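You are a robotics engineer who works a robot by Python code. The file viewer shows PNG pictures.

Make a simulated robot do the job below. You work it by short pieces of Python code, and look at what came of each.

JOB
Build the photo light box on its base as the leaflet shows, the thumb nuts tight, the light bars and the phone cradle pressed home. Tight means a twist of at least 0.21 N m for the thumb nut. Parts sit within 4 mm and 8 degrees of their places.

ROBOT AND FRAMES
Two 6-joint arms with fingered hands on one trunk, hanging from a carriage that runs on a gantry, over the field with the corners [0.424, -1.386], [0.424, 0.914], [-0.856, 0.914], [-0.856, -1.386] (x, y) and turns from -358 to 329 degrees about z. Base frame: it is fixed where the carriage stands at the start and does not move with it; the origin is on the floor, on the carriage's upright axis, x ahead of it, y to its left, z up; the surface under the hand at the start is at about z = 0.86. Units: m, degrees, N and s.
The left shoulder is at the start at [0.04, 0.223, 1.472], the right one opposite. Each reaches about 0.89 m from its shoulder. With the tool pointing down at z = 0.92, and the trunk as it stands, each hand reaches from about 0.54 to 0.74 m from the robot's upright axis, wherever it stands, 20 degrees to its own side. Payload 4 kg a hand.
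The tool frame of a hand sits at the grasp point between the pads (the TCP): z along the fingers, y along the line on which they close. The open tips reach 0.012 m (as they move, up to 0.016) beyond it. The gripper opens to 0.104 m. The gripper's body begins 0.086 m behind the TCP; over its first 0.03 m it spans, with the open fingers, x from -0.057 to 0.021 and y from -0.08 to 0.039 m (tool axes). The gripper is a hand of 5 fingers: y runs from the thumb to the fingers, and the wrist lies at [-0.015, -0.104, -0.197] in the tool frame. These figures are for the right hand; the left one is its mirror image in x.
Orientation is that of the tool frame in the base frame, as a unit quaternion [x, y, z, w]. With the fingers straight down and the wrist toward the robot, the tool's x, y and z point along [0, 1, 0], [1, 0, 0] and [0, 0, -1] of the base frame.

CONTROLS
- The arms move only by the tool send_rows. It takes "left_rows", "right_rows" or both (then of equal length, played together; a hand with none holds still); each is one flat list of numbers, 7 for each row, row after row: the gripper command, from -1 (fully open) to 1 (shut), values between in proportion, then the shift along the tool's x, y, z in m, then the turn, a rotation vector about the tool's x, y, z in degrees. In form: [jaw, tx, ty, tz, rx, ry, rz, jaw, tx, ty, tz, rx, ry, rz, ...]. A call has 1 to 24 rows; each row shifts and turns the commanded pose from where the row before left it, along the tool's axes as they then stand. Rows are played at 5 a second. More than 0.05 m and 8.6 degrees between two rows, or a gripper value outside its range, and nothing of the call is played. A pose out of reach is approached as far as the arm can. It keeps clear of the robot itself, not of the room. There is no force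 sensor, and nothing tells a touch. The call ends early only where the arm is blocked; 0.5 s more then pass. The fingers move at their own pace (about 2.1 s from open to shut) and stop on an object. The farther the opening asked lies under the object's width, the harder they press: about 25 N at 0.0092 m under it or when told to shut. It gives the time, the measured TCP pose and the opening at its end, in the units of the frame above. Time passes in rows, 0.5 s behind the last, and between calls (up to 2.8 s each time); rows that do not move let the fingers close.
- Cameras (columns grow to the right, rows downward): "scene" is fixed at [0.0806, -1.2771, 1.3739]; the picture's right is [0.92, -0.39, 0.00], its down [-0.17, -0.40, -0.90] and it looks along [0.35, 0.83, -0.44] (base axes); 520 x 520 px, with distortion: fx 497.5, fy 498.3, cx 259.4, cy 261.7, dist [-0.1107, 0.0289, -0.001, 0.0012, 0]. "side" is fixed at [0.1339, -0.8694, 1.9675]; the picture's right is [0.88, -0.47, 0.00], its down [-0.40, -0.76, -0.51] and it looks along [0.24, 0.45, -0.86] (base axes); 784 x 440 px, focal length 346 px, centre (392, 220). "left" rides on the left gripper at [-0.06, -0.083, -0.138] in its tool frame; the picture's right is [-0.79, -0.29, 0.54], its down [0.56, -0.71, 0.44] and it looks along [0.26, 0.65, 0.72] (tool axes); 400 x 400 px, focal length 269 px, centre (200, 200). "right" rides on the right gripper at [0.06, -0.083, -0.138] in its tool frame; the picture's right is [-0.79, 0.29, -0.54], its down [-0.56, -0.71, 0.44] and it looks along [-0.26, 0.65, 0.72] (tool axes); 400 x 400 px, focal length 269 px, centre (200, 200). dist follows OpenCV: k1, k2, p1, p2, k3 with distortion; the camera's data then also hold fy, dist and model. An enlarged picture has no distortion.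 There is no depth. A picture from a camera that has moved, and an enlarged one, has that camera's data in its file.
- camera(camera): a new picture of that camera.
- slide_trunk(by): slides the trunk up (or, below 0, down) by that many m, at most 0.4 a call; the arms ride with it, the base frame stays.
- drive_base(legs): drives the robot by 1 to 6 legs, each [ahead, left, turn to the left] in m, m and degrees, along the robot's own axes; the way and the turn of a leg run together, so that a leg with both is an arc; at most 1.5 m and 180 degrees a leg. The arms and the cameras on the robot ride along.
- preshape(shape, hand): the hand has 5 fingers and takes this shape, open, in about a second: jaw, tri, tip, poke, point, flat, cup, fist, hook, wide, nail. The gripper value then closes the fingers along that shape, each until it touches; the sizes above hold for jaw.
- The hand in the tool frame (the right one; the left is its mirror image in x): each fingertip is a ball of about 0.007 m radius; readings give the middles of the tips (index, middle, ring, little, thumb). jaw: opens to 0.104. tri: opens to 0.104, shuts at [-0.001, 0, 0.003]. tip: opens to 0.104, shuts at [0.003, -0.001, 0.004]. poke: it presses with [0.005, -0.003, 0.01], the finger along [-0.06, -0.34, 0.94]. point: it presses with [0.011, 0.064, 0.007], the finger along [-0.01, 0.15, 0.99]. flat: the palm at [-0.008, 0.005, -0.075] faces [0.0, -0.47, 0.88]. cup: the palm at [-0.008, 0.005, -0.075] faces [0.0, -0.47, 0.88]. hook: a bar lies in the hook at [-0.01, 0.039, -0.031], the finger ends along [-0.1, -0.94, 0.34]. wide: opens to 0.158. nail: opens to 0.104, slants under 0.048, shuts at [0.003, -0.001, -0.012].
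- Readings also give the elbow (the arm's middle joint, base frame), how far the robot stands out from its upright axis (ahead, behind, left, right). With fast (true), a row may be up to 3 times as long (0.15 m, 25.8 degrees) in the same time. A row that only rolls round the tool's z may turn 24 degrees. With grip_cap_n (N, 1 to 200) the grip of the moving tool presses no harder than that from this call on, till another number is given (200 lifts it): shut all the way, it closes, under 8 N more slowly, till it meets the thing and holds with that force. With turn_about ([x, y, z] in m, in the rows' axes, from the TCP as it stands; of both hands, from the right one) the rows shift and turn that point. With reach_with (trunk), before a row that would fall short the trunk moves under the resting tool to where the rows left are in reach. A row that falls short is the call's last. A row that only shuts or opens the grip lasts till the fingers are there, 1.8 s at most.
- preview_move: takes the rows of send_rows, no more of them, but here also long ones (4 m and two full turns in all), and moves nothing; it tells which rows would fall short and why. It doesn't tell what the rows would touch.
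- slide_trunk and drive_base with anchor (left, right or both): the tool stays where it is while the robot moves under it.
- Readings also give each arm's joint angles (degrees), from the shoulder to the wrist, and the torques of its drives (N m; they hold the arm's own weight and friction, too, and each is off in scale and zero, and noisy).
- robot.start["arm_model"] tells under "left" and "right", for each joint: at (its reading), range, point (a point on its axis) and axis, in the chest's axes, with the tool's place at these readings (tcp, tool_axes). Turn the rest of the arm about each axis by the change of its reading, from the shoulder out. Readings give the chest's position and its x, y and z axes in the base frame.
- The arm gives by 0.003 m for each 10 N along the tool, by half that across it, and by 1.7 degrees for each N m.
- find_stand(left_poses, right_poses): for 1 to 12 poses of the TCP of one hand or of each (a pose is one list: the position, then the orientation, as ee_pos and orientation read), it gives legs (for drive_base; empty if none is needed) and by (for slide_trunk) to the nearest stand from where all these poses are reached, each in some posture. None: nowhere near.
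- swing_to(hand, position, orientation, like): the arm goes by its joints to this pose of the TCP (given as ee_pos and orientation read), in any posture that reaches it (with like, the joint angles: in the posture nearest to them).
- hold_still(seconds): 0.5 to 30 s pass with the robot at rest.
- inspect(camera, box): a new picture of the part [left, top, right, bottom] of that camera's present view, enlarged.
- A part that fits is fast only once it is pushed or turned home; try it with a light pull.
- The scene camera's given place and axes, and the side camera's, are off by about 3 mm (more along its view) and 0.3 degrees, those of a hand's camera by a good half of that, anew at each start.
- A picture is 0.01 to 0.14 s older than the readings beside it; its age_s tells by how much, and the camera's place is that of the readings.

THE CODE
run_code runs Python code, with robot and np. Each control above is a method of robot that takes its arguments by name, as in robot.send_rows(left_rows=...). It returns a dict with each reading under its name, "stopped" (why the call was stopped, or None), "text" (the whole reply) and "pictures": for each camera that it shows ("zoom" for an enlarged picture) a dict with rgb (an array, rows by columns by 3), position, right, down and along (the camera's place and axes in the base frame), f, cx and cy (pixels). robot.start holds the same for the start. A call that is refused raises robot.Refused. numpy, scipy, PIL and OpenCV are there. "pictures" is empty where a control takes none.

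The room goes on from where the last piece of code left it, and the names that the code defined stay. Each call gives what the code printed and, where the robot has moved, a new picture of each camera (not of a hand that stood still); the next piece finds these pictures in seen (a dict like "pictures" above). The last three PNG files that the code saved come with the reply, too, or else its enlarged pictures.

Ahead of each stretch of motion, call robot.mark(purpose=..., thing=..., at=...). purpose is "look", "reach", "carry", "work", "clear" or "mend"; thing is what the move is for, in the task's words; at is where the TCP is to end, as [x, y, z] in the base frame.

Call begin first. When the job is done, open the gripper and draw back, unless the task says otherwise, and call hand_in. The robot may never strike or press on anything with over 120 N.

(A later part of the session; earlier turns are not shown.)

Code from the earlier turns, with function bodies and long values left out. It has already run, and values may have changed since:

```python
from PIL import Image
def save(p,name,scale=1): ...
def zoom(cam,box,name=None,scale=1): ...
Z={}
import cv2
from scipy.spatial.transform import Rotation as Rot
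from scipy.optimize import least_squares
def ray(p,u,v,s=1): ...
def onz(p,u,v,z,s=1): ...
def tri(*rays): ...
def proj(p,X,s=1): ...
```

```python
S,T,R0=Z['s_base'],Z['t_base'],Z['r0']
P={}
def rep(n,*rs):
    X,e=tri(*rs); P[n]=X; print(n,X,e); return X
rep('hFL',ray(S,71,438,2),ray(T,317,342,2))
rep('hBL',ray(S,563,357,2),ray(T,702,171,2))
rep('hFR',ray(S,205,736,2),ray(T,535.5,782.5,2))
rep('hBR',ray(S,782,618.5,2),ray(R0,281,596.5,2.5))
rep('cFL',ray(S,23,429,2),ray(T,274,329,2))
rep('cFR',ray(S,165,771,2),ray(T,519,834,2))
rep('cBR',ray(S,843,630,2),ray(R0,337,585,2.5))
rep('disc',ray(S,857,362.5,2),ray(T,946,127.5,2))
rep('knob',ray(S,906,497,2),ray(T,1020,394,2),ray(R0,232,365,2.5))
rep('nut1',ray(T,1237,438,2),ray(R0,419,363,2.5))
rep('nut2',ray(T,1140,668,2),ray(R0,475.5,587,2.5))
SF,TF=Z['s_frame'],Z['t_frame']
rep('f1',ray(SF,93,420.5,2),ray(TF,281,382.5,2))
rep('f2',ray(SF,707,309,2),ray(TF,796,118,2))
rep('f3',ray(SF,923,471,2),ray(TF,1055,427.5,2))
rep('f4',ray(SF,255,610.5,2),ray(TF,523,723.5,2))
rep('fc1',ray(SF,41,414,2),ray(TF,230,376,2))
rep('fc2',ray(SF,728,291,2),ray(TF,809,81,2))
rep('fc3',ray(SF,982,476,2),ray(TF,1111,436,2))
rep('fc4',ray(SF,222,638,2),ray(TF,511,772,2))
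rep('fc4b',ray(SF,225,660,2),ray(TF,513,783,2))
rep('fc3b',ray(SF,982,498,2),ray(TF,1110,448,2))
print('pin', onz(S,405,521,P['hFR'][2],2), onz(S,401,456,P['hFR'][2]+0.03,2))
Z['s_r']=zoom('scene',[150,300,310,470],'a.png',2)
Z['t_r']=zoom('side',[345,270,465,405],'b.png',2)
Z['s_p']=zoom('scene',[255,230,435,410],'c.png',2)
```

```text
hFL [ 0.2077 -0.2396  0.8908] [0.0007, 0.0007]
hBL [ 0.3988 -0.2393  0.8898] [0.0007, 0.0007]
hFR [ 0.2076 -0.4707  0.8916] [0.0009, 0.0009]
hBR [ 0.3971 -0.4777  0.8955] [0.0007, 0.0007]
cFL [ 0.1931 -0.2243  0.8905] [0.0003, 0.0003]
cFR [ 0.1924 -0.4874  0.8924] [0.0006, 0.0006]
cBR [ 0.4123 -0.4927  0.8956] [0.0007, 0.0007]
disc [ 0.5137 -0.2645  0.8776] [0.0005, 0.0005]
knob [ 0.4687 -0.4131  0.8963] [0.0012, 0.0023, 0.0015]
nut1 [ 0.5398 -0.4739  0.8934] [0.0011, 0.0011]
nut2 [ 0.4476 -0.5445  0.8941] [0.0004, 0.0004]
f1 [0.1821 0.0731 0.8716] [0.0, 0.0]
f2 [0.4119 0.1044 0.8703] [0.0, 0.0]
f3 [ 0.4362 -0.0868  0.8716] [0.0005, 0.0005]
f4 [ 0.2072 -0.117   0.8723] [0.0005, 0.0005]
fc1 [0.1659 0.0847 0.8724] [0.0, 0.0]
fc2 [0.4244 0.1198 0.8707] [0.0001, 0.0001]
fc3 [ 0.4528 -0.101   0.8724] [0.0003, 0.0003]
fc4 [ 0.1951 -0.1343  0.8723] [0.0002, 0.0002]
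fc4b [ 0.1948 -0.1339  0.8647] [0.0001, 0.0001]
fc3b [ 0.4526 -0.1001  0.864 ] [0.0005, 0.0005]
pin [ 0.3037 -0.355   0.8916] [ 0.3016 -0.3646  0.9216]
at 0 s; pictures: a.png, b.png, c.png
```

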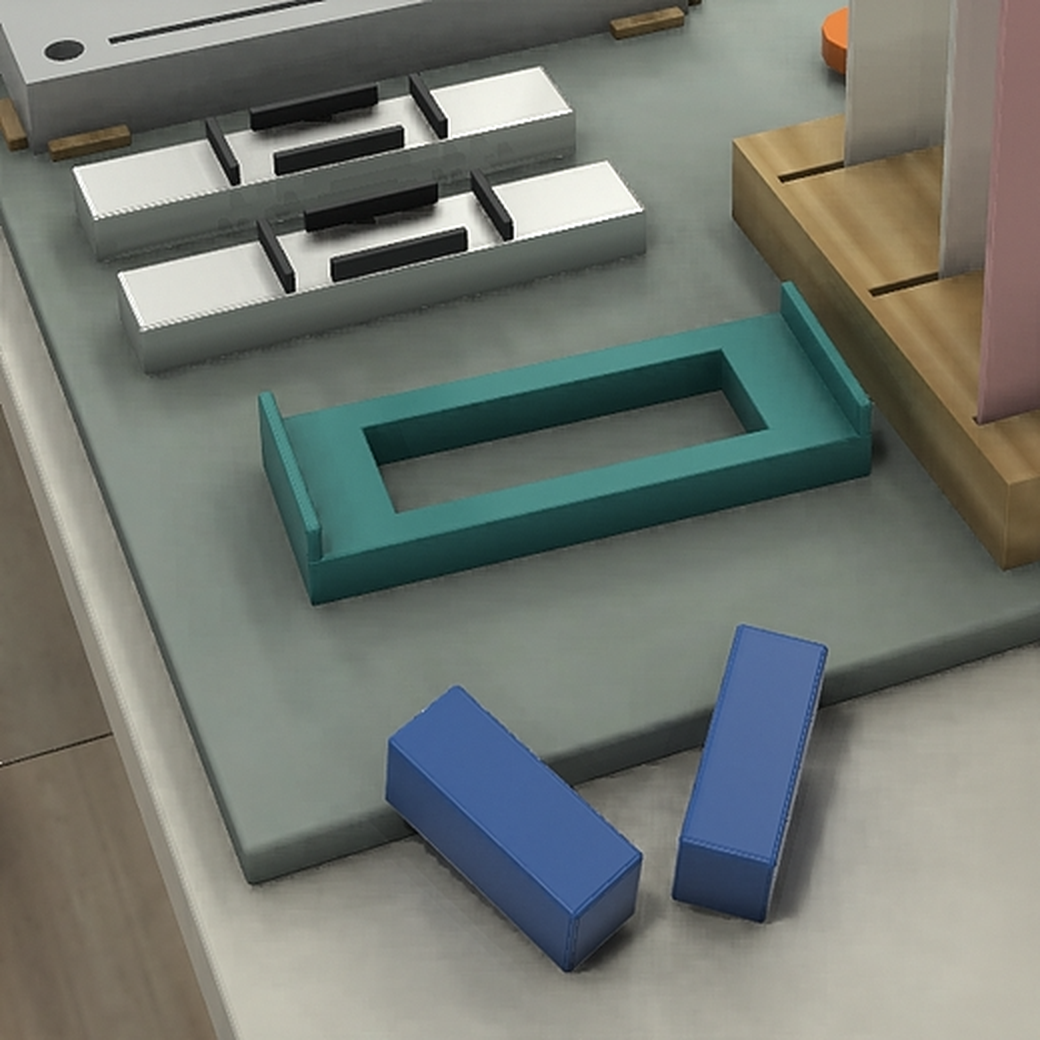

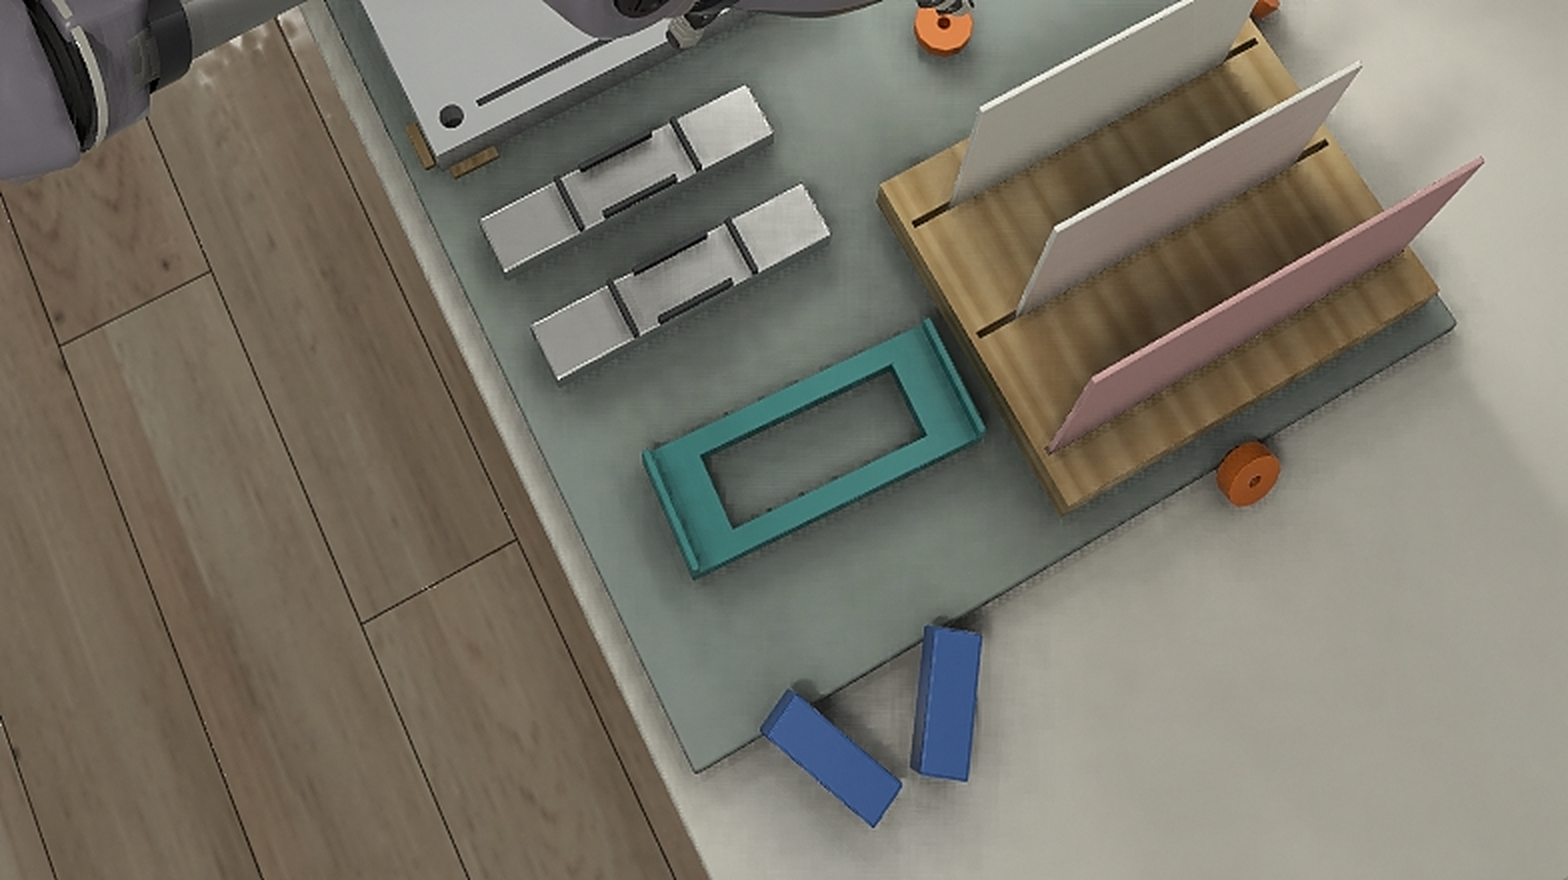

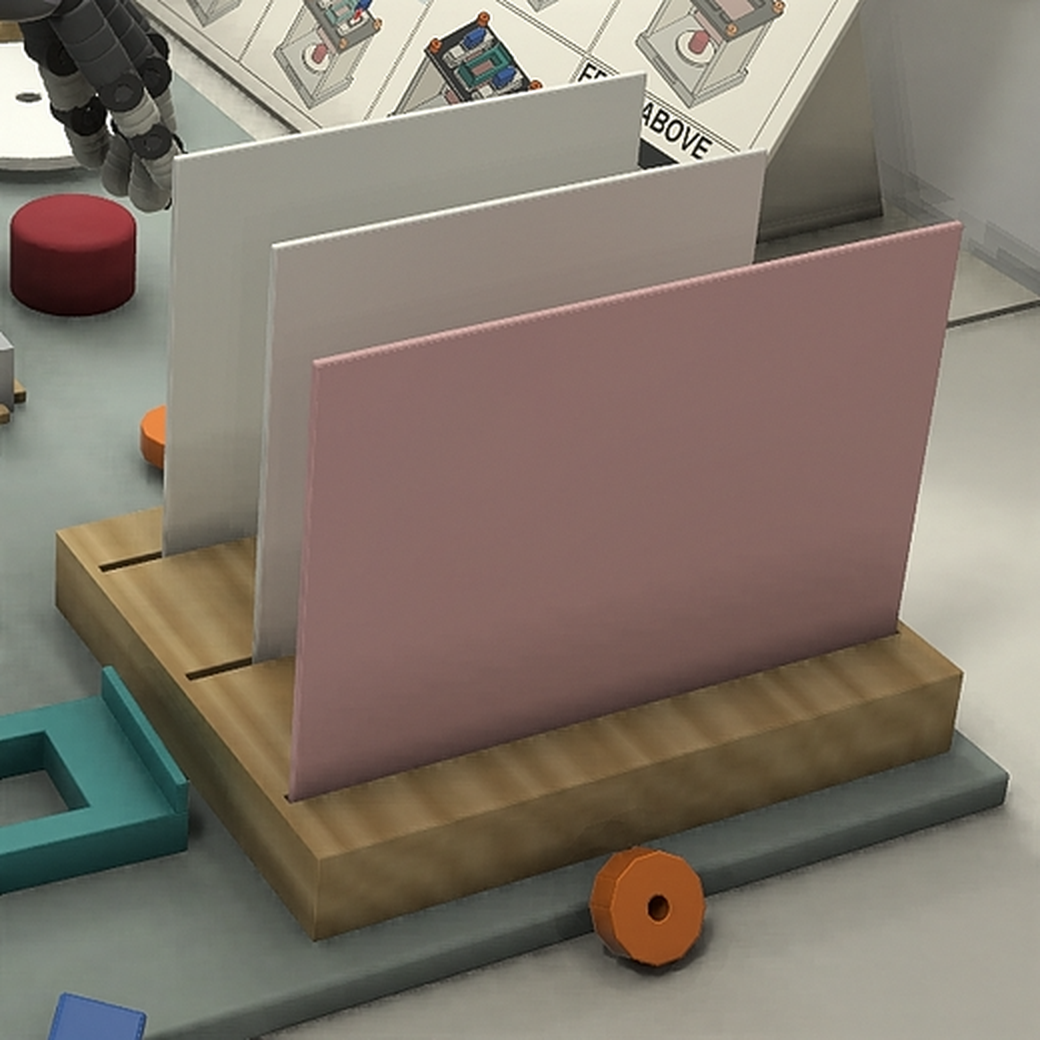

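```python
Z['s_n3']=zoom('scene',[345,365,393,413],'a.png',1.5)
Z['t_n3']=zoom('side',[455,325,497,360],'b.png',1.5)
Z['t_n4']=zoom('side',[420,235,500,285],'c.png',1.5)
```

```text
at 0 s; pictures: a.png, b.png, c.png
```

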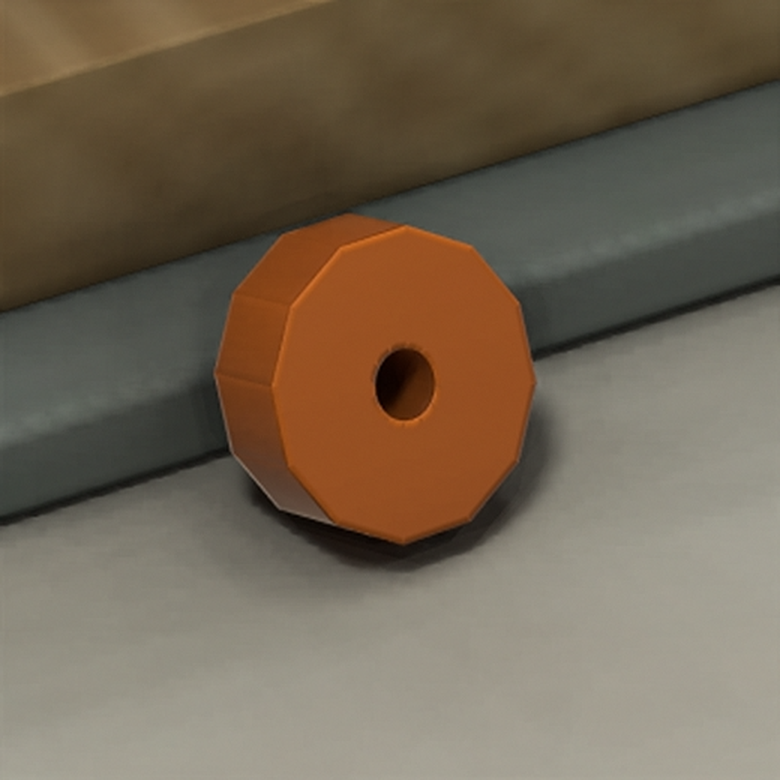

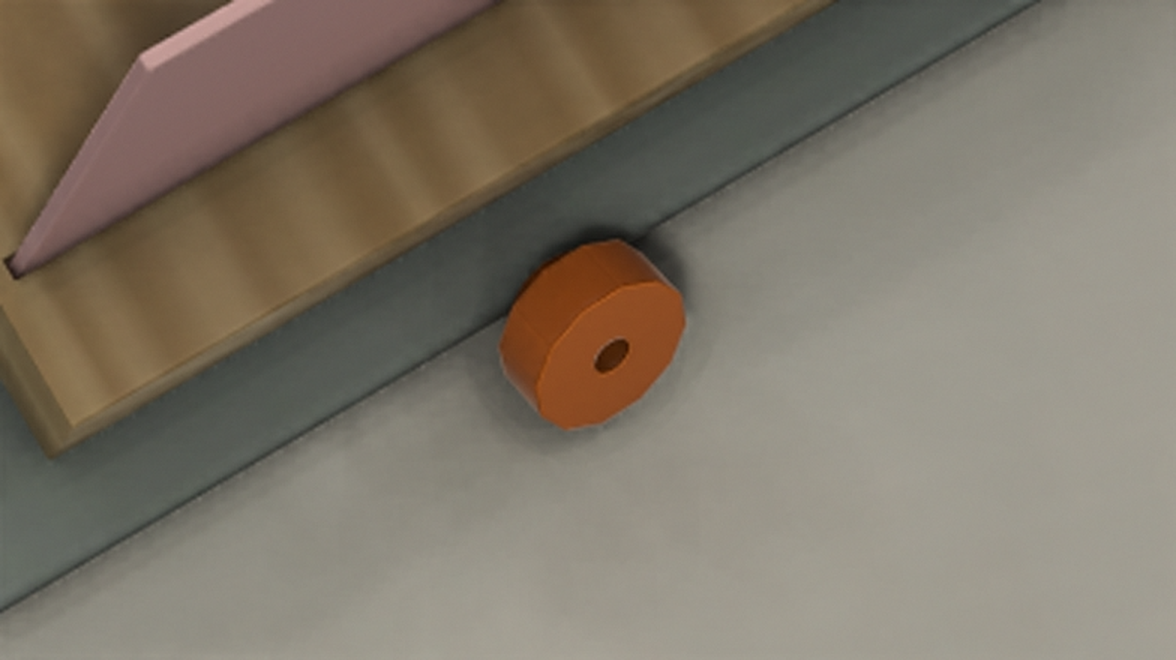

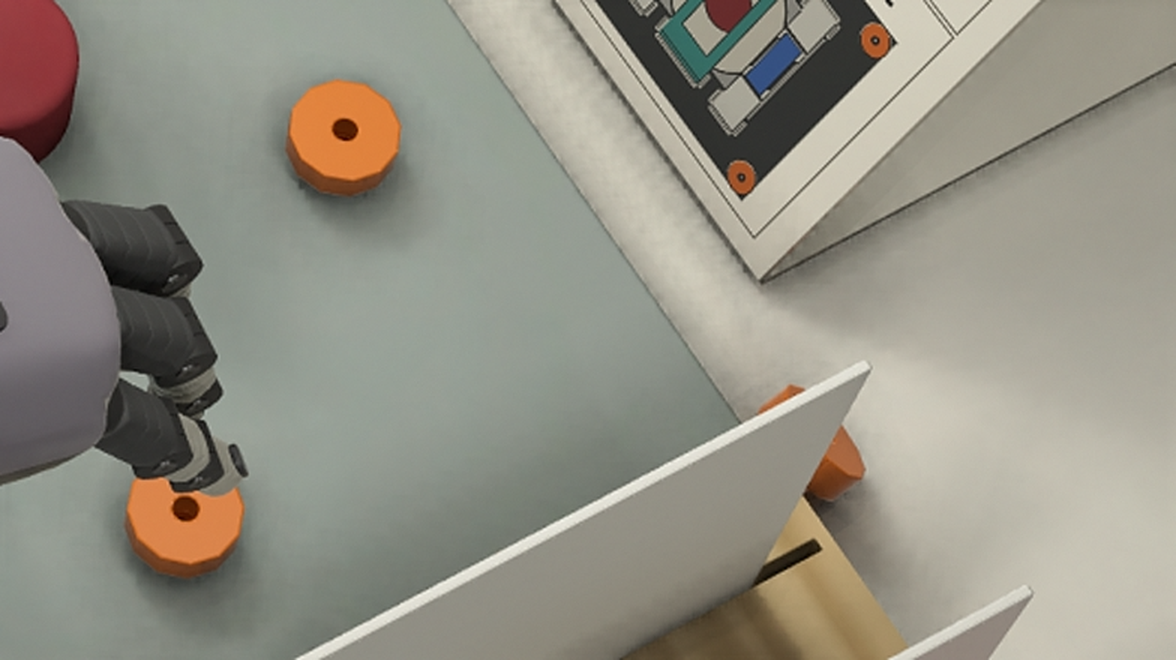

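```python
SR,TR,SP=Z['s_r'],Z['t_r'],Z['s_p']
# bars
rep('b1a',ray(SR,73,167,2),ray(TR,480,219,2))
rep('b1b',ray(SR,93,219,2),ray(TR,506,271,2))
rep('b1c',ray(SR,576,110,2),ray(TR,774,133,2))
rep('b1d',ray(SR,543,66,2),ray(TR,747,85,2))
rep('b2a',ray(SR,118,273,2),ray(TR,531,325,2))
rep('b2b',ray(SR,140,331,2),ray(TR,559,380,2))
rep('b2c',ray(SR,646,209,2),ray(TR,831,233,2))
rep('b2d',ray(SR,609,161,2),ray(TR,803,183,2))
# cradle window
rep('cw1',ray(SR,362,427,2),ray(TR,701,455,2))
rep('cw2',ray(SR,396,513,2),ray(TR,733,529,2))
rep('cw3',ray(SR,767,429,2),ray(TR,927,436,2))
rep('cw4',ray(SR,723,349,2),ray(TR,892,365,2))
rep('cc1',ray(SR,258,395,2),ray(TR,643,451,2))
rep('cc2',ray(SR,306,530,2),ray(TR,694,573,2))
rep('cc3',ray(SR,873,402,2),ray(TR,985,428,2))
rep('cc4',ray(SR,792,281,2),ray(TR,931,316,2))
rep('mat1',ray(SR,249,884,2),ray(TR,696,773,2))
rep('mat2',ray(SP,1005,803,2),ray(TR,1455,327,2))
# batteries (top face corners)
rep('A1',ray(SR,387,739,2),ray(TR,769,737,2))
rep('A2',ray(SR,458,685,2),ray(TR,797,696,2))
rep('A3',ray(SR,643,855,2),ray(TR,902,785,2))
rep('A4',ray(SR,572,912,2),ray(TR,875,827,2))
rep('B1',ray(SR,739,625,2),ray(TR,934,627,2))
rep('B2',ray(SR,828,645,2),ray(TR,982,632,2))
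rep('B3',ray(SR,773,859,2),ray(TR,968,781,2))
rep('B4',ray(SR,678,838,2),ray(TR,920,775,2))
# panels
rep('p1a',ray(SP,175,156,2),ray(TR,982,108,2))
rep('p1b',ray(SP,644,74,2),ray(Z['t_n4'],868,367,1.5))
rep('p2a',ray(SP,273,246,2),ray(TR,1056,230,2))
rep('p2b',ray(SP,767,151,2),ray(TR,1360,64,2))
rep('p3a',ray(SP,315,363,2),ray(TR,1093,378,2))
rep('p3b',ray(SP,962,223,2),ray(TR,1482,159,2))
rep('p3c',ray(SP,291,799,2),ray(TR,1050,452,2))
rep('rk1',ray(SP,55,533,2),ray(TR,880,186,2))
rep('rk2',ray(SP,319,859,2),ray(TR,1072,507,2))
rep('rk3',ray(SP,964,672,2),ray(TR,1439,288,2))
rep('n3',ray(Z['s_n3'],405,384,1.5),ray(Z['t_n3'],611,355,1.5))
Z['s_top']=zoom('scene',[170,0,520,260],'a.png',2)
Z['s_posts']=zoom('scene',[205,135,285,215],'b.png',2)
```

```text
b1a [ 0.1985 -0.5214  0.8815] [0.0008, 0.0008]
b1b [ 0.1984 -0.5505  0.8814] [0.0004, 0.0004]
b1c [ 0.3474 -0.5513  0.8817] [0.0013, 0.0013]
b1d [ 0.3475 -0.5226  0.8814] [0.0011, 0.0011]
b2a [ 0.1983 -0.5797  0.8815] [0.0011, 0.0011]
b2b [ 0.1981 -0.6092  0.8817] [0.0005, 0.0005]
b2c [ 0.3474 -0.6087  0.8813] [0.0013, 0.0013]
b2d [ 0.3474 -0.5801  0.8806] [0.0009, 0.0009]
cw1 [ 0.2419 -0.6708  0.8802] [0.001, 0.001]
cw2 [ 0.2395 -0.7065  0.88  ] [0.0011, 0.0011]
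cw3 [ 0.3392 -0.7131  0.88  ] [0.0011, 0.0011]
cw4 [ 0.3418 -0.6773  0.8802] [0.0015, 0.0015]
cc1 [ 0.218  -0.6581  0.8888] [0.0008, 0.0008]
cc2 [ 0.214  -0.7164  0.8907] [0.001, 0.001]
cc3 [ 0.3637 -0.7242  0.8892] [0.0018, 0.0018]
cc4 [ 0.3675 -0.6677  0.8892] [0.0008, 0.0008]
mat1 [ 0.1781 -0.7856  0.8549] [0.0011, 0.0011]
mat2 [ 0.5986 -0.7868  0.8544] [0.0005, 0.0005]
A1 [ 0.2111 -0.7908  0.8905] [0.0009, 0.0009]
A2 [ 0.2302 -0.7825  0.8921] [0.0014, 0.0014]
A3 [ 0.2545 -0.834   0.8788] [0.0016, 0.0016]
A4 [ 0.2353 -0.8423  0.8782] [0.001, 0.001]
B1 [ 0.2982 -0.7866  0.889 ] [0.0016, 0.0016]
B2 [ 0.3162 -0.7982  0.8862] [0.0014, 0.0014]
B3 [ 0.2804 -0.8461  0.8787] [0.0014, 0.0014]
B4 [ 0.2629 -0.8343  0.8808] [0.0014, 0.0014]
p1a [ 0.4037 -0.6271  1.0288] [0.001, 0.001]
p1b [ 0.5621 -0.6281  1.0273] [0.0011, 0.0011]
p2a [ 0.4031 -0.6879  1.0288] [0.0012, 0.0012]
p2b [ 0.5622 -0.6883  1.0274] [0.0017, 0.0017]
p3a [ 0.3836 -0.7469  1.0281] [0.0015, 0.0015]
p3b [ 0.5821 -0.7482  1.0281] [0.0016, 0.0016]
p3c [ 0.3828 -0.748   0.8946] [0.0012, 0.0012]
rk1 [ 0.3776 -0.6025  0.8932] [0.0011, 0.0011]
rk2 [ 0.3782 -0.773   0.8948] [0.0009, 0.0009]
rk3 [ 0.588  -0.7717  0.8935] [0.0015, 0.0015]
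n3 [ 0.4655 -0.8017  0.8717] [0.0015, 0.0015]
at 0 s; pictures: a.png, b.png
```

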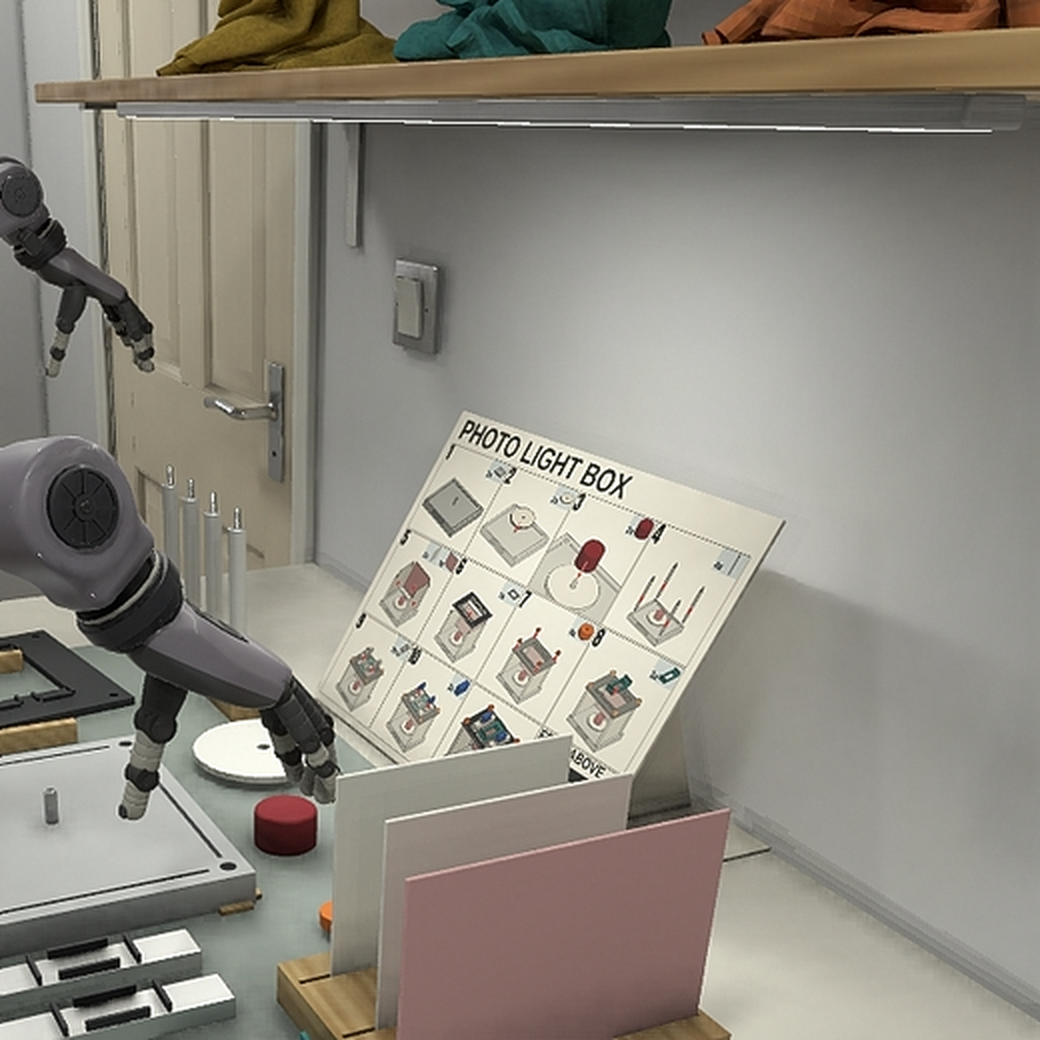

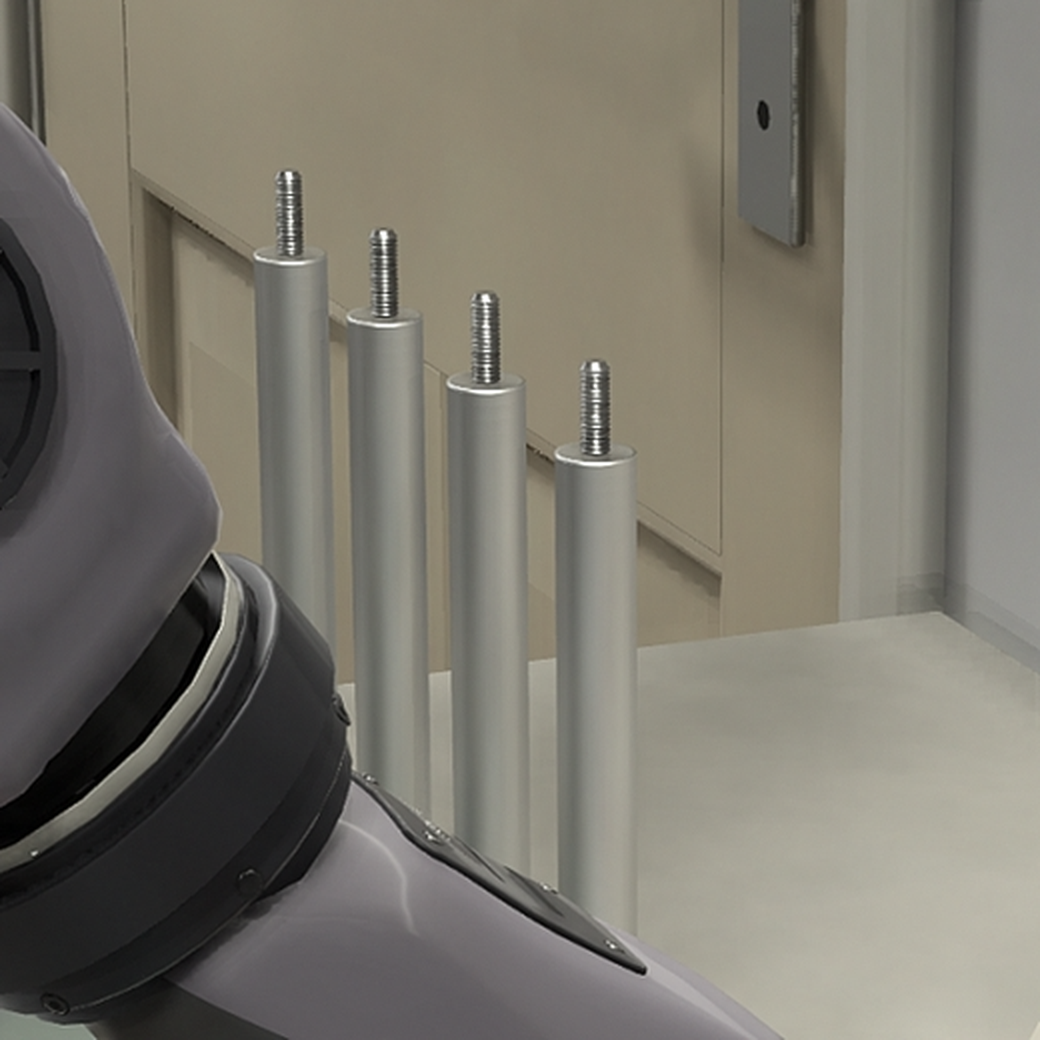

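```python
SPo,TPo=Z['s_posts'],Z['t_posts']
rep('post4',ray(SPo,288,173,2),ray(TPo,598,68,2))
rep('post3',ray(SPo,383,231,2),ray(TPo,650,142,2))
rep('post2',ray(SPo,485,294,2),ray(TPo,703.5,219,2))
rep('post1',ray(SPo,595,363,2),ray(TPo,761,298,2))
rep('post1s',ray(SPo,595.5,453,2),ray(TPo,760.5,321,2))
rep('post4s',ray(SPo,290,254,2),ray(TPo,599,93,2))
print('post dia',82/2/SPo['f']*((P['post1s']-SPo['position'])@SPo['along']), 'stud',29/2/SPo['f']*((P['post1s']-SPo['position'])@SPo['along']))
o,d=ray(TPo,757,512,2); print('post foot',o+d*(P['post1'][1]-o[1])/d[1])
# shelf edge
side0=robot.start['pictures']['side']; ST=Z['s_top']
for z in (1.40,1.42,1.44,1.46):
    print(z,onz(side0,641,385,z),onz(side0,340,18,z),onz(ST,36,84,z,2),onz(ST,1030,29,z,2))
print('leaflet',onz(TPo,885,465,0.856,2),onz(Z['t_n4'],760,282,0.856,1.5))
# disc
zd=P['disc'][2]
pts=[onz(T,u,v,zd,2) for u,v in[(818,131),(1075,130),(947,23),(947,238)]]
print([np.linalg.norm(p-P['disc']) for p in pts],pts)
pts=[onz(T,u,v,0.894,2) for u,v in[(965,394),(1075,394)]];print(np.linalg.norm(pts[0]-pts[1]))
AM=robot.start['arm_model']
def fk(hand,q):
    m=AM[hand]; Rm=np.eye(3); t=np.zeros(3); pts=[]
    for i in range(7):
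        a=np.array(m['axis'][i]); p=np.array(m['point'][i])
        pts.append(Rm@p+t)
        if np.linalg.norm(a)<.5: continue
        Ri=Rot.from_rotvec(a/np.linalg.norm(a)*np.radians(q[i]-m['at'][i])).as_matrix()
        t=t+Rm@(p-Ri@p); Rm=Rm@Ri
    return Rm@np.array(m['tcp'])+t, Rm@np.array(m['tool_axes']).T, np.array(pts)
IDX=[0,1,3,4,5,6]
def ik(hand,pos,Rt,stand,q0=None):
    # stand=(x,y,heading,chest z)
    Rz=Rot.from_euler('z',stand[2],degrees=True).as_matrix(); c=np.array([stand[0],stand[1],stand[3]])
    p=Rz.T@(np.array(pos)-c); Rr=Rz.T@Rt
    m=AM[hand]; rg=np.array(m['range'])[IDX]
    def full(x):
        q=np.zeros(7); q[IDX]=x; return q
    def res(x):
        a,b,_=fk(hand,full(x)); return np.r_[(a-p)*10,Rot.from_matrix(b@Rr.T).as_rotvec()]
    x0=np.clip(np.array(m['at'] if q0 is None else q0)[IDX],rg[:,0]+.01,rg[:,1]-.01)
    s=least_squares(res,x0,bounds=(rg[:,0],rg[:,1]),x_scale=50)
    q=full(s.x); pts=fk(hand,q)[2]@Rz.T+c
    return q,np.linalg.norm(s.fun),pts
RD=np.array([[0,1,0],[1,0,0],[0,0,-1.]]).T
def RT(yaw=0,pitch=0,roll=0):
    # yaw about base z; pitch about tool x; roll about tool y
    return Rot.from_euler('z',yaw,degrees=True).as_matrix()@RD@Rot.from_euler('XY',[pitch,roll],degrees=True).as_matrix()
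print(ik('right',[0.3754,-0.5179,0.9799],RT(),(0,0,0,1.472)))
```

```text
post4 [0.5396 0.0282 1.0535] [0.0001, 0.0001]
post3 [ 0.5391 -0.031   1.054 ] [0.0003, 0.0003]
post2 [ 0.5386 -0.0896  1.0544] [0.0007, 0.0007]
post1 [ 0.539  -0.1474  1.0542] [0.0006, 0.0006]
post1s [ 0.5397 -0.1458  1.0361] [0.0005, 0.0005]
post4s [0.5399 0.0293 1.0356] [0.0002, 0.0002]
post dia 0.015951339141235314 stud 0.005641327257266148
post foot [ 0.5382 -0.1474  0.888 ]
1.4 [ 0.4856 -0.997   1.4   ] [0.4838 0.1107 1.4   ] [0.6796 0.9638 1.4   ] [ 0.5977 -0.8248  1.4   ]
1.42 [ 0.4732 -0.9926  1.42  ] [0.4715 0.0762 1.42  ] [1.1386 2.681  1.42  ] [ 0.994  -0.4781  1.42  ]
1.44 [ 0.4608 -0.9881  1.44  ] [0.4592 0.0416 1.44  ] [1.5976 4.3981 1.44  ] [ 1.3902 -0.1315  1.44  ]
1.46 [ 0.4484 -0.9836  1.46  ] [0.4468 0.0071 1.46  ] [2.0566 6.1153 1.46  ] [1.7865 0.2151 1.46  ]
leaflet [ 0.6284 -0.1307  0.856 ] [ 0.6279 -0.5499  0.856 ]
[np.float64(0.06076553481827453), np.float64(0.06008418183639376), np.float64(0.05992737033584383), np.float64(0.06069390897060413)] [array([ 0.4592, -0.2377,  0.8776]), array([ 0.566 , -0.2941,  0.8776]), array([ 0.5429, -0.2121,  0.8776]), array([ 0.4841, -0.3174,  0.8776])]
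0.04811491529029163
(array([-29.641 ,  57.0414,   0.    , 103.7733,  37.8502, -32.82  ,  21.6267]), np.float64(3.087120792134006e-13), array([[ 0.04  , -0.1523,  1.472 ],
       [ 0.04  , -0.223 ,  1.472 ],
       [ 0.0122, -0.3097,  1.4232],
       [-0.0263, -0.5117,  1.2944],
       [ 0.0618, -0.5167,  1.2405],
       [ 0.271 , -0.5329,  1.1771],
       [ 0.3041, -0.5329,  1.1332]]))
at 0 s; pictures: none, as the robot has not moved
```

```python
def chk(hand,pos,Rt,stand,q0=None,pr=True,name=''):
    q,e,pts=ik(hand,pos,Rt,stand,q0)
    rg=np.array(AM[hand]['range']); mg=min(min(q[i]-rg[i,0],rg[i,1]-q[i]) for i in IDX)
    if pr: print(f'{name:10s}{hand[0]} e={e:.3f} mg={mg:4.0f}',np.round(q[IDX]).astype(int),'elbow',np.round(pts[3],2),'wr',np.round(pts[5],2))
    return q,e,mg
for st in [(-0.2,-0.355,0,1.472),(-0.2,-0.355,0,1.42)]:
    print(st)
    for n,h,p,y in [('disc','left',(.514,-.265,.875),0),('disc','left',(.514,-.265,.875),-30),('discpl','left',(.303,-.355,.91),0),('discpl','left',(.303,-.355,.91),-30),('knob','right',(.469,-.413,.88),0),('knob','right',(.469,-.413,.88),20),
      ('post4','left',(.539,.029,1.02),0),('post1','left',(.539,-.147,1.02),0),('hBR','left',(.398,-.471,1.02),-30),('hFR','left',(.208,-.471,1.02),-30),('hFL','left',(.208,-.24,1.02),-30),
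      ('pan','right',(.483,-.628,1.01),90),('pan','right',(.483,-.748,1.01),90),('pan','right',(.483,-.748,1.01),-90),('panpl','right',(.303,-.471,1.01),90),('panpl','right',(.303,-.24,1.01),90),('panpl','right',(.398,-.355,1.01),0),
      ('frame','left',(.32,-.09,.875),-82),('framepl','left',(.39,-.355,1.05),0)]:
        chk(h,p,RT(y),st,name=n+str(y))
```

```text
(-0.2, -0.355, 0, 1.472)
disc0     l e=0.400 mg=   0 [ 45  -9   2 -92  -7  93] elbow [ 0.1  -0.19  1.25] wr [ 0.35 -0.24  1.07]
disc-30   l e=0.410 mg=  11 [ 48 -11  13  23 -15 -43] elbow [ 0.11 -0.2   1.27] wr [ 0.36 -0.2   1.07]
discpl0   l e=0.396 mg=   0 [ 10 -23  75  -2 -53  -6] elbow [-0.08 -0.27  1.16] wr [ 0.23 -0.25  1.09]
discpl-30 l e=0.175 mg=   0 [ 10 -23  76   6 -58 -35] elbow [-0.07 -0.27  1.17] wr [ 0.24 -0.25  1.1 ]
knob0     r e=0.132 mg=   0 [ 46 -15   2 -64 -15  65] elbow [ 0.1  -0.49  1.26] wr [ 0.34 -0.44  1.07]
knob20    r e=0.132 mg=   7 [ 47 -15   9  -9 -16  -5] elbow [ 0.1  -0.49  1.27] wr [ 0.35 -0.47  1.07]
post40    l e=0.056 mg=  11 [ 61  10  13  14 -36 -15] elbow [ 0.15 -0.07  1.33] wr [0.42 0.04 1.21]
post10    l e=0.000 mg=  17 [ 52  -6  30  -8 -45   7] elbow [ 0.13 -0.17  1.28] wr [ 0.43 -0.13  1.22]
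hBR-30    l e=0.485 mg=   0 [ 45 -23  39  22 -61 -28] elbow [ 0.09 -0.27  1.27] wr [ 0.39 -0.32  1.19]
hFR-30    l e=0.878 mg=   0 [  3 -23  94  42 -80 -42] elbow [-0.11 -0.27  1.16] wr [ 0.2  -0.24  1.11]
hFL-30    l e=0.064 mg=   0 [ -6 -23 120   2 -84 -39] elbow [-0.16 -0.27  1.15] wr [ 0.13 -0.16  1.21]
pan90     r e=0.263 mg=  16 [  62    8   18   39  -73 -104] elbow [ 0.15 -0.62  1.34] wr [ 0.44 -0.71  1.22]
pan90     r e=0.409 mg=  16 [  61   16   18   41  -71 -112] elbow [ 0.14 -0.68  1.34] wr [ 0.41 -0.81  1.22]
pan-90    r e=0.131 mg=   1 [ 61   2   3 -40 -62 106] elbow [ 0.16 -0.59  1.33] wr [ 0.44 -0.65  1.21]
panpl90   r e=0.000 mg=  10 [  23   -7   86   31 -105  -78] elbow [ 0.   -0.53  1.17] wr [ 0.32 -0.58  1.21]
panpl90   r e=0.331 mg=   0 [ 38 -23  50  34 -89 -77] elbow [ 0.06 -0.44  1.24] wr [ 0.37 -0.39  1.17]
panpl0    r e=0.351 mg=   0 [ 29 -23  67  -7 -66   4] elbow [ 0.02 -0.44  1.21] wr [ 0.33 -0.44  1.2 ]
frame-82  l e=0.000 mg=  33 [ 30  10  49  46 -81 -95] elbow [ 0.04 -0.07  1.19] wr [0.32 0.02 1.07]
framepl0  l e=0.416 mg=   0 [ 29 -23  74  -3 -75   2] elbow [ 0.02 -0.27  1.21] wr [ 0.33 -0.25  1.24]
(-0.2, -0.355, 0, 1.42)
disc0     l e=0.151 mg=   1 [ 52 -14   3 -45 -17  47] elbow [ 0.12 -0.21  1.24] wr [ 0.38 -0.24  1.07]
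disc-30   l e=0.186 mg=  10 [ 53 -11  12  13 -24 -33] elbow [ 0.13 -0.2   1.24] wr [ 0.39 -0.2   1.07]
discpl0   l e=0.480 mg=   0 [ 10 -23  85   3 -65  -7] elbow [-0.07 -0.27  1.11] wr [ 0.24 -0.23  1.09]
discpl-30 l e=0.256 mg=   0 [ 11 -23  85   9 -69 -35] elbow [-0.07 -0.27  1.11] wr [ 0.24 -0.24  1.09]
knob0     r e=0.000 mg=   4 [ 41 -19  26 -34 -35  30] elbow [ 0.08 -0.47  1.19] wr [ 0.36 -0.43  1.08]
knob20    r e=0.000 mg=   7 [ 42 -16  31  -7 -38  -9] elbow [ 0.08 -0.48  1.2 ] wr [ 0.38 -0.46  1.08]
post40    l e=0.000 mg=  29 [ 57  11  31  13 -52 -12] elbow [ 0.14 -0.07  1.26] wr [0.43 0.04 1.22]
post10    l e=0.000 mg=  17 [ 50  -6  44  -7 -57   5] elbow [ 0.12 -0.17  1.22] wr [ 0.43 -0.13  1.22]
hBR-30    l e=0.549 mg=   0 [ 45 -23  49  23 -72 -25] elbow [ 0.09 -0.27  1.22] wr [ 0.4  -0.31  1.18]
hFR-30    l e=0.961 mg=   0 [  5 -23 100  45 -88 -35] elbow [-0.1  -0.27  1.11] wr [ 0.22 -0.23  1.1 ]
hFL-30    l e=0.115 mg=   0 [ -2 -23 126   4 -95 -36] elbow [-0.14 -0.27  1.1 ] wr [ 0.13 -0.15  1.21]
pan90     r e=0.186 mg=  16 [  66    8   18   39  -81 -101] elbow [ 0.16 -0.63  1.31] wr [ 0.45 -0.72  1.21]
pan90     r e=0.332 mg=  16 [  66   17   18   40  -79 -109] elbow [ 0.15 -0.68  1.31] wr [ 0.43 -0.82  1.22]
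pan-90    r e=0.044 mg=   1 [ 66   2   3 -39 -70 102] elbow [ 0.17 -0.59  1.31] wr [ 0.46 -0.64  1.21]
panpl90   r e=0.000 mg=   3 [  25   -8   93   32 -112  -73] elbow [ 0.01 -0.53  1.12] wr [ 0.32 -0.58  1.21]
panpl90   r e=0.399 mg=   0 [ 38 -23  59  38 -97 -71] elbow [ 0.06 -0.44  1.19] wr [ 0.37 -0.4   1.16]
panpl0    r e=0.410 mg=   0 [ 31 -23  73  -4 -76   3] elbow [ 0.03 -0.44  1.16] wr [ 0.34 -0.46  1.2 ]
frame-82  l e=0.000 mg=  26 [ 26  11  65  47 -89 -86] elbow [ 0.01 -0.06  1.13] wr [0.32 0.02 1.07]
framepl0  l e=0.465 mg=   0 [ 32 -23  79  -1 -84   3] elbow [ 0.04 -0.27  1.17] wr [ 0.34 -0.24  1.24]
at 0 s; pictures: none, as the robot has not moved
```

```python
from PIL import ImageDraw
last=robot.start
def pose(hand,r=None):
    r=r or last
    return np.array(r[hand+'_ee_pos'],float),Rot.from_quat(r[hand+'_orientation']).as_matrix()
def tips(hand,r=None):
    r=r or last; p,Rm=pose(hand,r); return np.array(r[hand+'_fingertips'])@Rm.T+p
def zat(cam,X,half,ref=None):
    # enlarged picture centred on world point X, half = half size in native px
    ref=ref or robot.camera(camera=cam)['pictures'][cam]
    u,v=proj(ref,X); H,W=ref['rgb'].shape[:2]
    hx=half*(W/H if cam=='side' else 1)
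    u=min(max(u,hx),W-hx); v=min(max(v,half),H-half)
    return zoom(cam,[round(u-hx),round(v-half),round(u+hx),round(v+half)])
def draw(p,name,s=2,pts=(),circ=(),lines=()):
    im=Image.fromarray(p['rgb']); im=im.resize((int(im.width*s),int(im.height*s)),Image.LANCZOS); d=ImageDraw.Draw(im)
    for X in pts:
        u,v=proj(p,X,s); d.line([u-6,v,u+6,v],fill=(0,255,0)); d.line([u,v-6,u,v+6],fill=(0,255,0))
    for X,r in circ:
        u,v=proj(p,X,s); rr=r*p['f']*s/((np.array(X)-p['position'])@p['along']); d.ellipse([u-rr,v-rr,u+rr,v+rr],outline=(255,0,0))
    for L in lines:
        d.line([tuple(proj(p,X,s)) for X in L],fill=(0,255,255))
    if name: im.save(name)
    return im
tp=tips('right')
for cam,n,h in (('scene','a.png',48),('side','b.png',25)):
    p=zat(cam,pose('right')[0],h); draw(p,n,2,circ=[(t,.007) for t in tp])
draw(robot.start['pictures']['right'],'c.png',2.5,circ=[(t,.007) for t in tp])
for st in [(0,0,0,1.472),(-0.1,0.08,0,1.472)]:
    print(st)
    for n,h,p,y in [('disc','right',(.514,-.265,.875),0),('discpl','right',(.303,-.355,.91),0),('discpl','right',(.303,-.355,.95),0),('knob','right',(.469,-.413,.88),0),
      ('post4','right',(.539,.029,1.02),0),('post4','right',(.539,.029,1.07),0),('post1','right',(.539,-.147,1.02),0),('hBR','right',(.398,-.471,1.02),0),('hFR','right',(.208,-.471,1.07),0),('hFL','right',(.208,-.24,1.07),0),('hBL','right',(.398,-.24,1.07),0)]:
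        chk(h,p,RT(y),st,name=n+str(y))
```

```text
(0, 0, 0, 1.472)
disc0     r e=0.000 mg=  22 [  6  -1  78  -1 -47   0] elbow [ 0.11 -0.22  1.13] wr [ 0.41 -0.28  1.07]
discpl0   r e=0.000 mg=  31 [-33  20 113  10 -43  12] elbow [-0.11 -0.34  1.18] wr [ 0.2  -0.37  1.11]
discpl0   r e=0.000 mg=  23 [-35  24 121  10 -48  17] elbow [-0.11 -0.36  1.2 ] wr [ 0.2  -0.37  1.15]
knob0     r e=0.000 mg=  43 [ -1  20  83  22 -45  -4] elbow [ 0.07 -0.34  1.15] wr [ 0.36 -0.43  1.08]
post40    r e=0.586 mg=   0 [ 21 -23  80   6 -75  -3] elbow [ 0.18 -0.09  1.19] wr [ 0.5  -0.11  1.19]
post40    r e=0.642 mg=   0 [ 24 -23  86   9 -84  -1] elbow [ 0.19 -0.09  1.19] wr [ 0.51 -0.12  1.24]
post10    r e=0.000 mg=   2 [ 11 -21  95 -20 -69  -2] elbow [ 0.13 -0.1   1.16] wr [ 0.43 -0.16  1.22]
hBR0      r e=0.000 mg=  31 [-26  55 113  33 -44  28] elbow [-0.02 -0.51  1.28] wr [ 0.29 -0.49  1.22]
hFR0      r e=0.554 mg=   0 [-66  61 136 -24 -69  73] elbow [-0.1  -0.52  1.38] wr [ 0.13 -0.36  1.24]
hFL0      r e=0.394 mg=   0 [-66  30 144   4 -26  29] elbow [-0.22 -0.39  1.32] wr [ 0.07 -0.33  1.22]
hBL0      r e=0.000 mg=  13 [ -8 -10 131  -7 -85  -7] elbow [ 0.02 -0.16  1.13] wr [ 0.29 -0.25  1.27]
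(-0.1, 0.08, 0, 1.472)
disc0     r e=0.000 mg=  30 [ 28   7  47  12 -39  -8] elbow [ 0.13 -0.19  1.19] wr [ 0.41 -0.28  1.07]
discpl0   r e=0.000 mg=  46 [-15  30  98  26 -45   5] elbow [-0.11 -0.31  1.18] wr [ 0.2  -0.37  1.11]
discpl0   r e=0.000 mg=  39 [-17  34 105  26 -49  11] elbow [-0.12 -0.34  1.19] wr [ 0.2  -0.37  1.15]
knob0     r e=0.000 mg=  42 [ 27  23  44  37 -40 -26] elbow [ 0.11 -0.28  1.2 ] wr [ 0.36 -0.43  1.08]
post40    r e=0.081 mg=   0 [ 31 -23  62 -23 -60  11] elbow [ 0.13 -0.01  1.22] wr [ 0.44 -0.    1.22]
post40    r e=0.143 mg=   0 [ 33 -23  69 -18 -70   7] elbow [ 0.14 -0.01  1.22] wr [ 0.45 -0.02  1.27]
post10    r e=0.000 mg=  18 [ 27  -5  74  -6 -65   2] elbow [ 0.12 -0.11  1.18] wr [ 0.43 -0.16  1.22]
hBR0      r e=0.000 mg=  58 [  4  45  86  47 -55  -3] elbow [-0.01 -0.39  1.23] wr [ 0.29 -0.49  1.22]
hFR0      r e=0.566 mg=  26 [-38  78 118  32 -62  47] elbow [-0.08 -0.48  1.4 ] wr [ 0.2  -0.4   1.27]
hFL0      r e=0.000 mg=   1 [-34  28 143   9 -70  23] elbow [-0.2 -0.3  1.2] wr [ 0.1  -0.25  1.27]
hBL0      r e=0.000 mg=  30 [  6  12 114  10 -82   5] elbow [ 0.01 -0.21  1.14] wr [ 0.29 -0.25  1.27]
at 0 s; pictures: a.png, b.png, c.png
```

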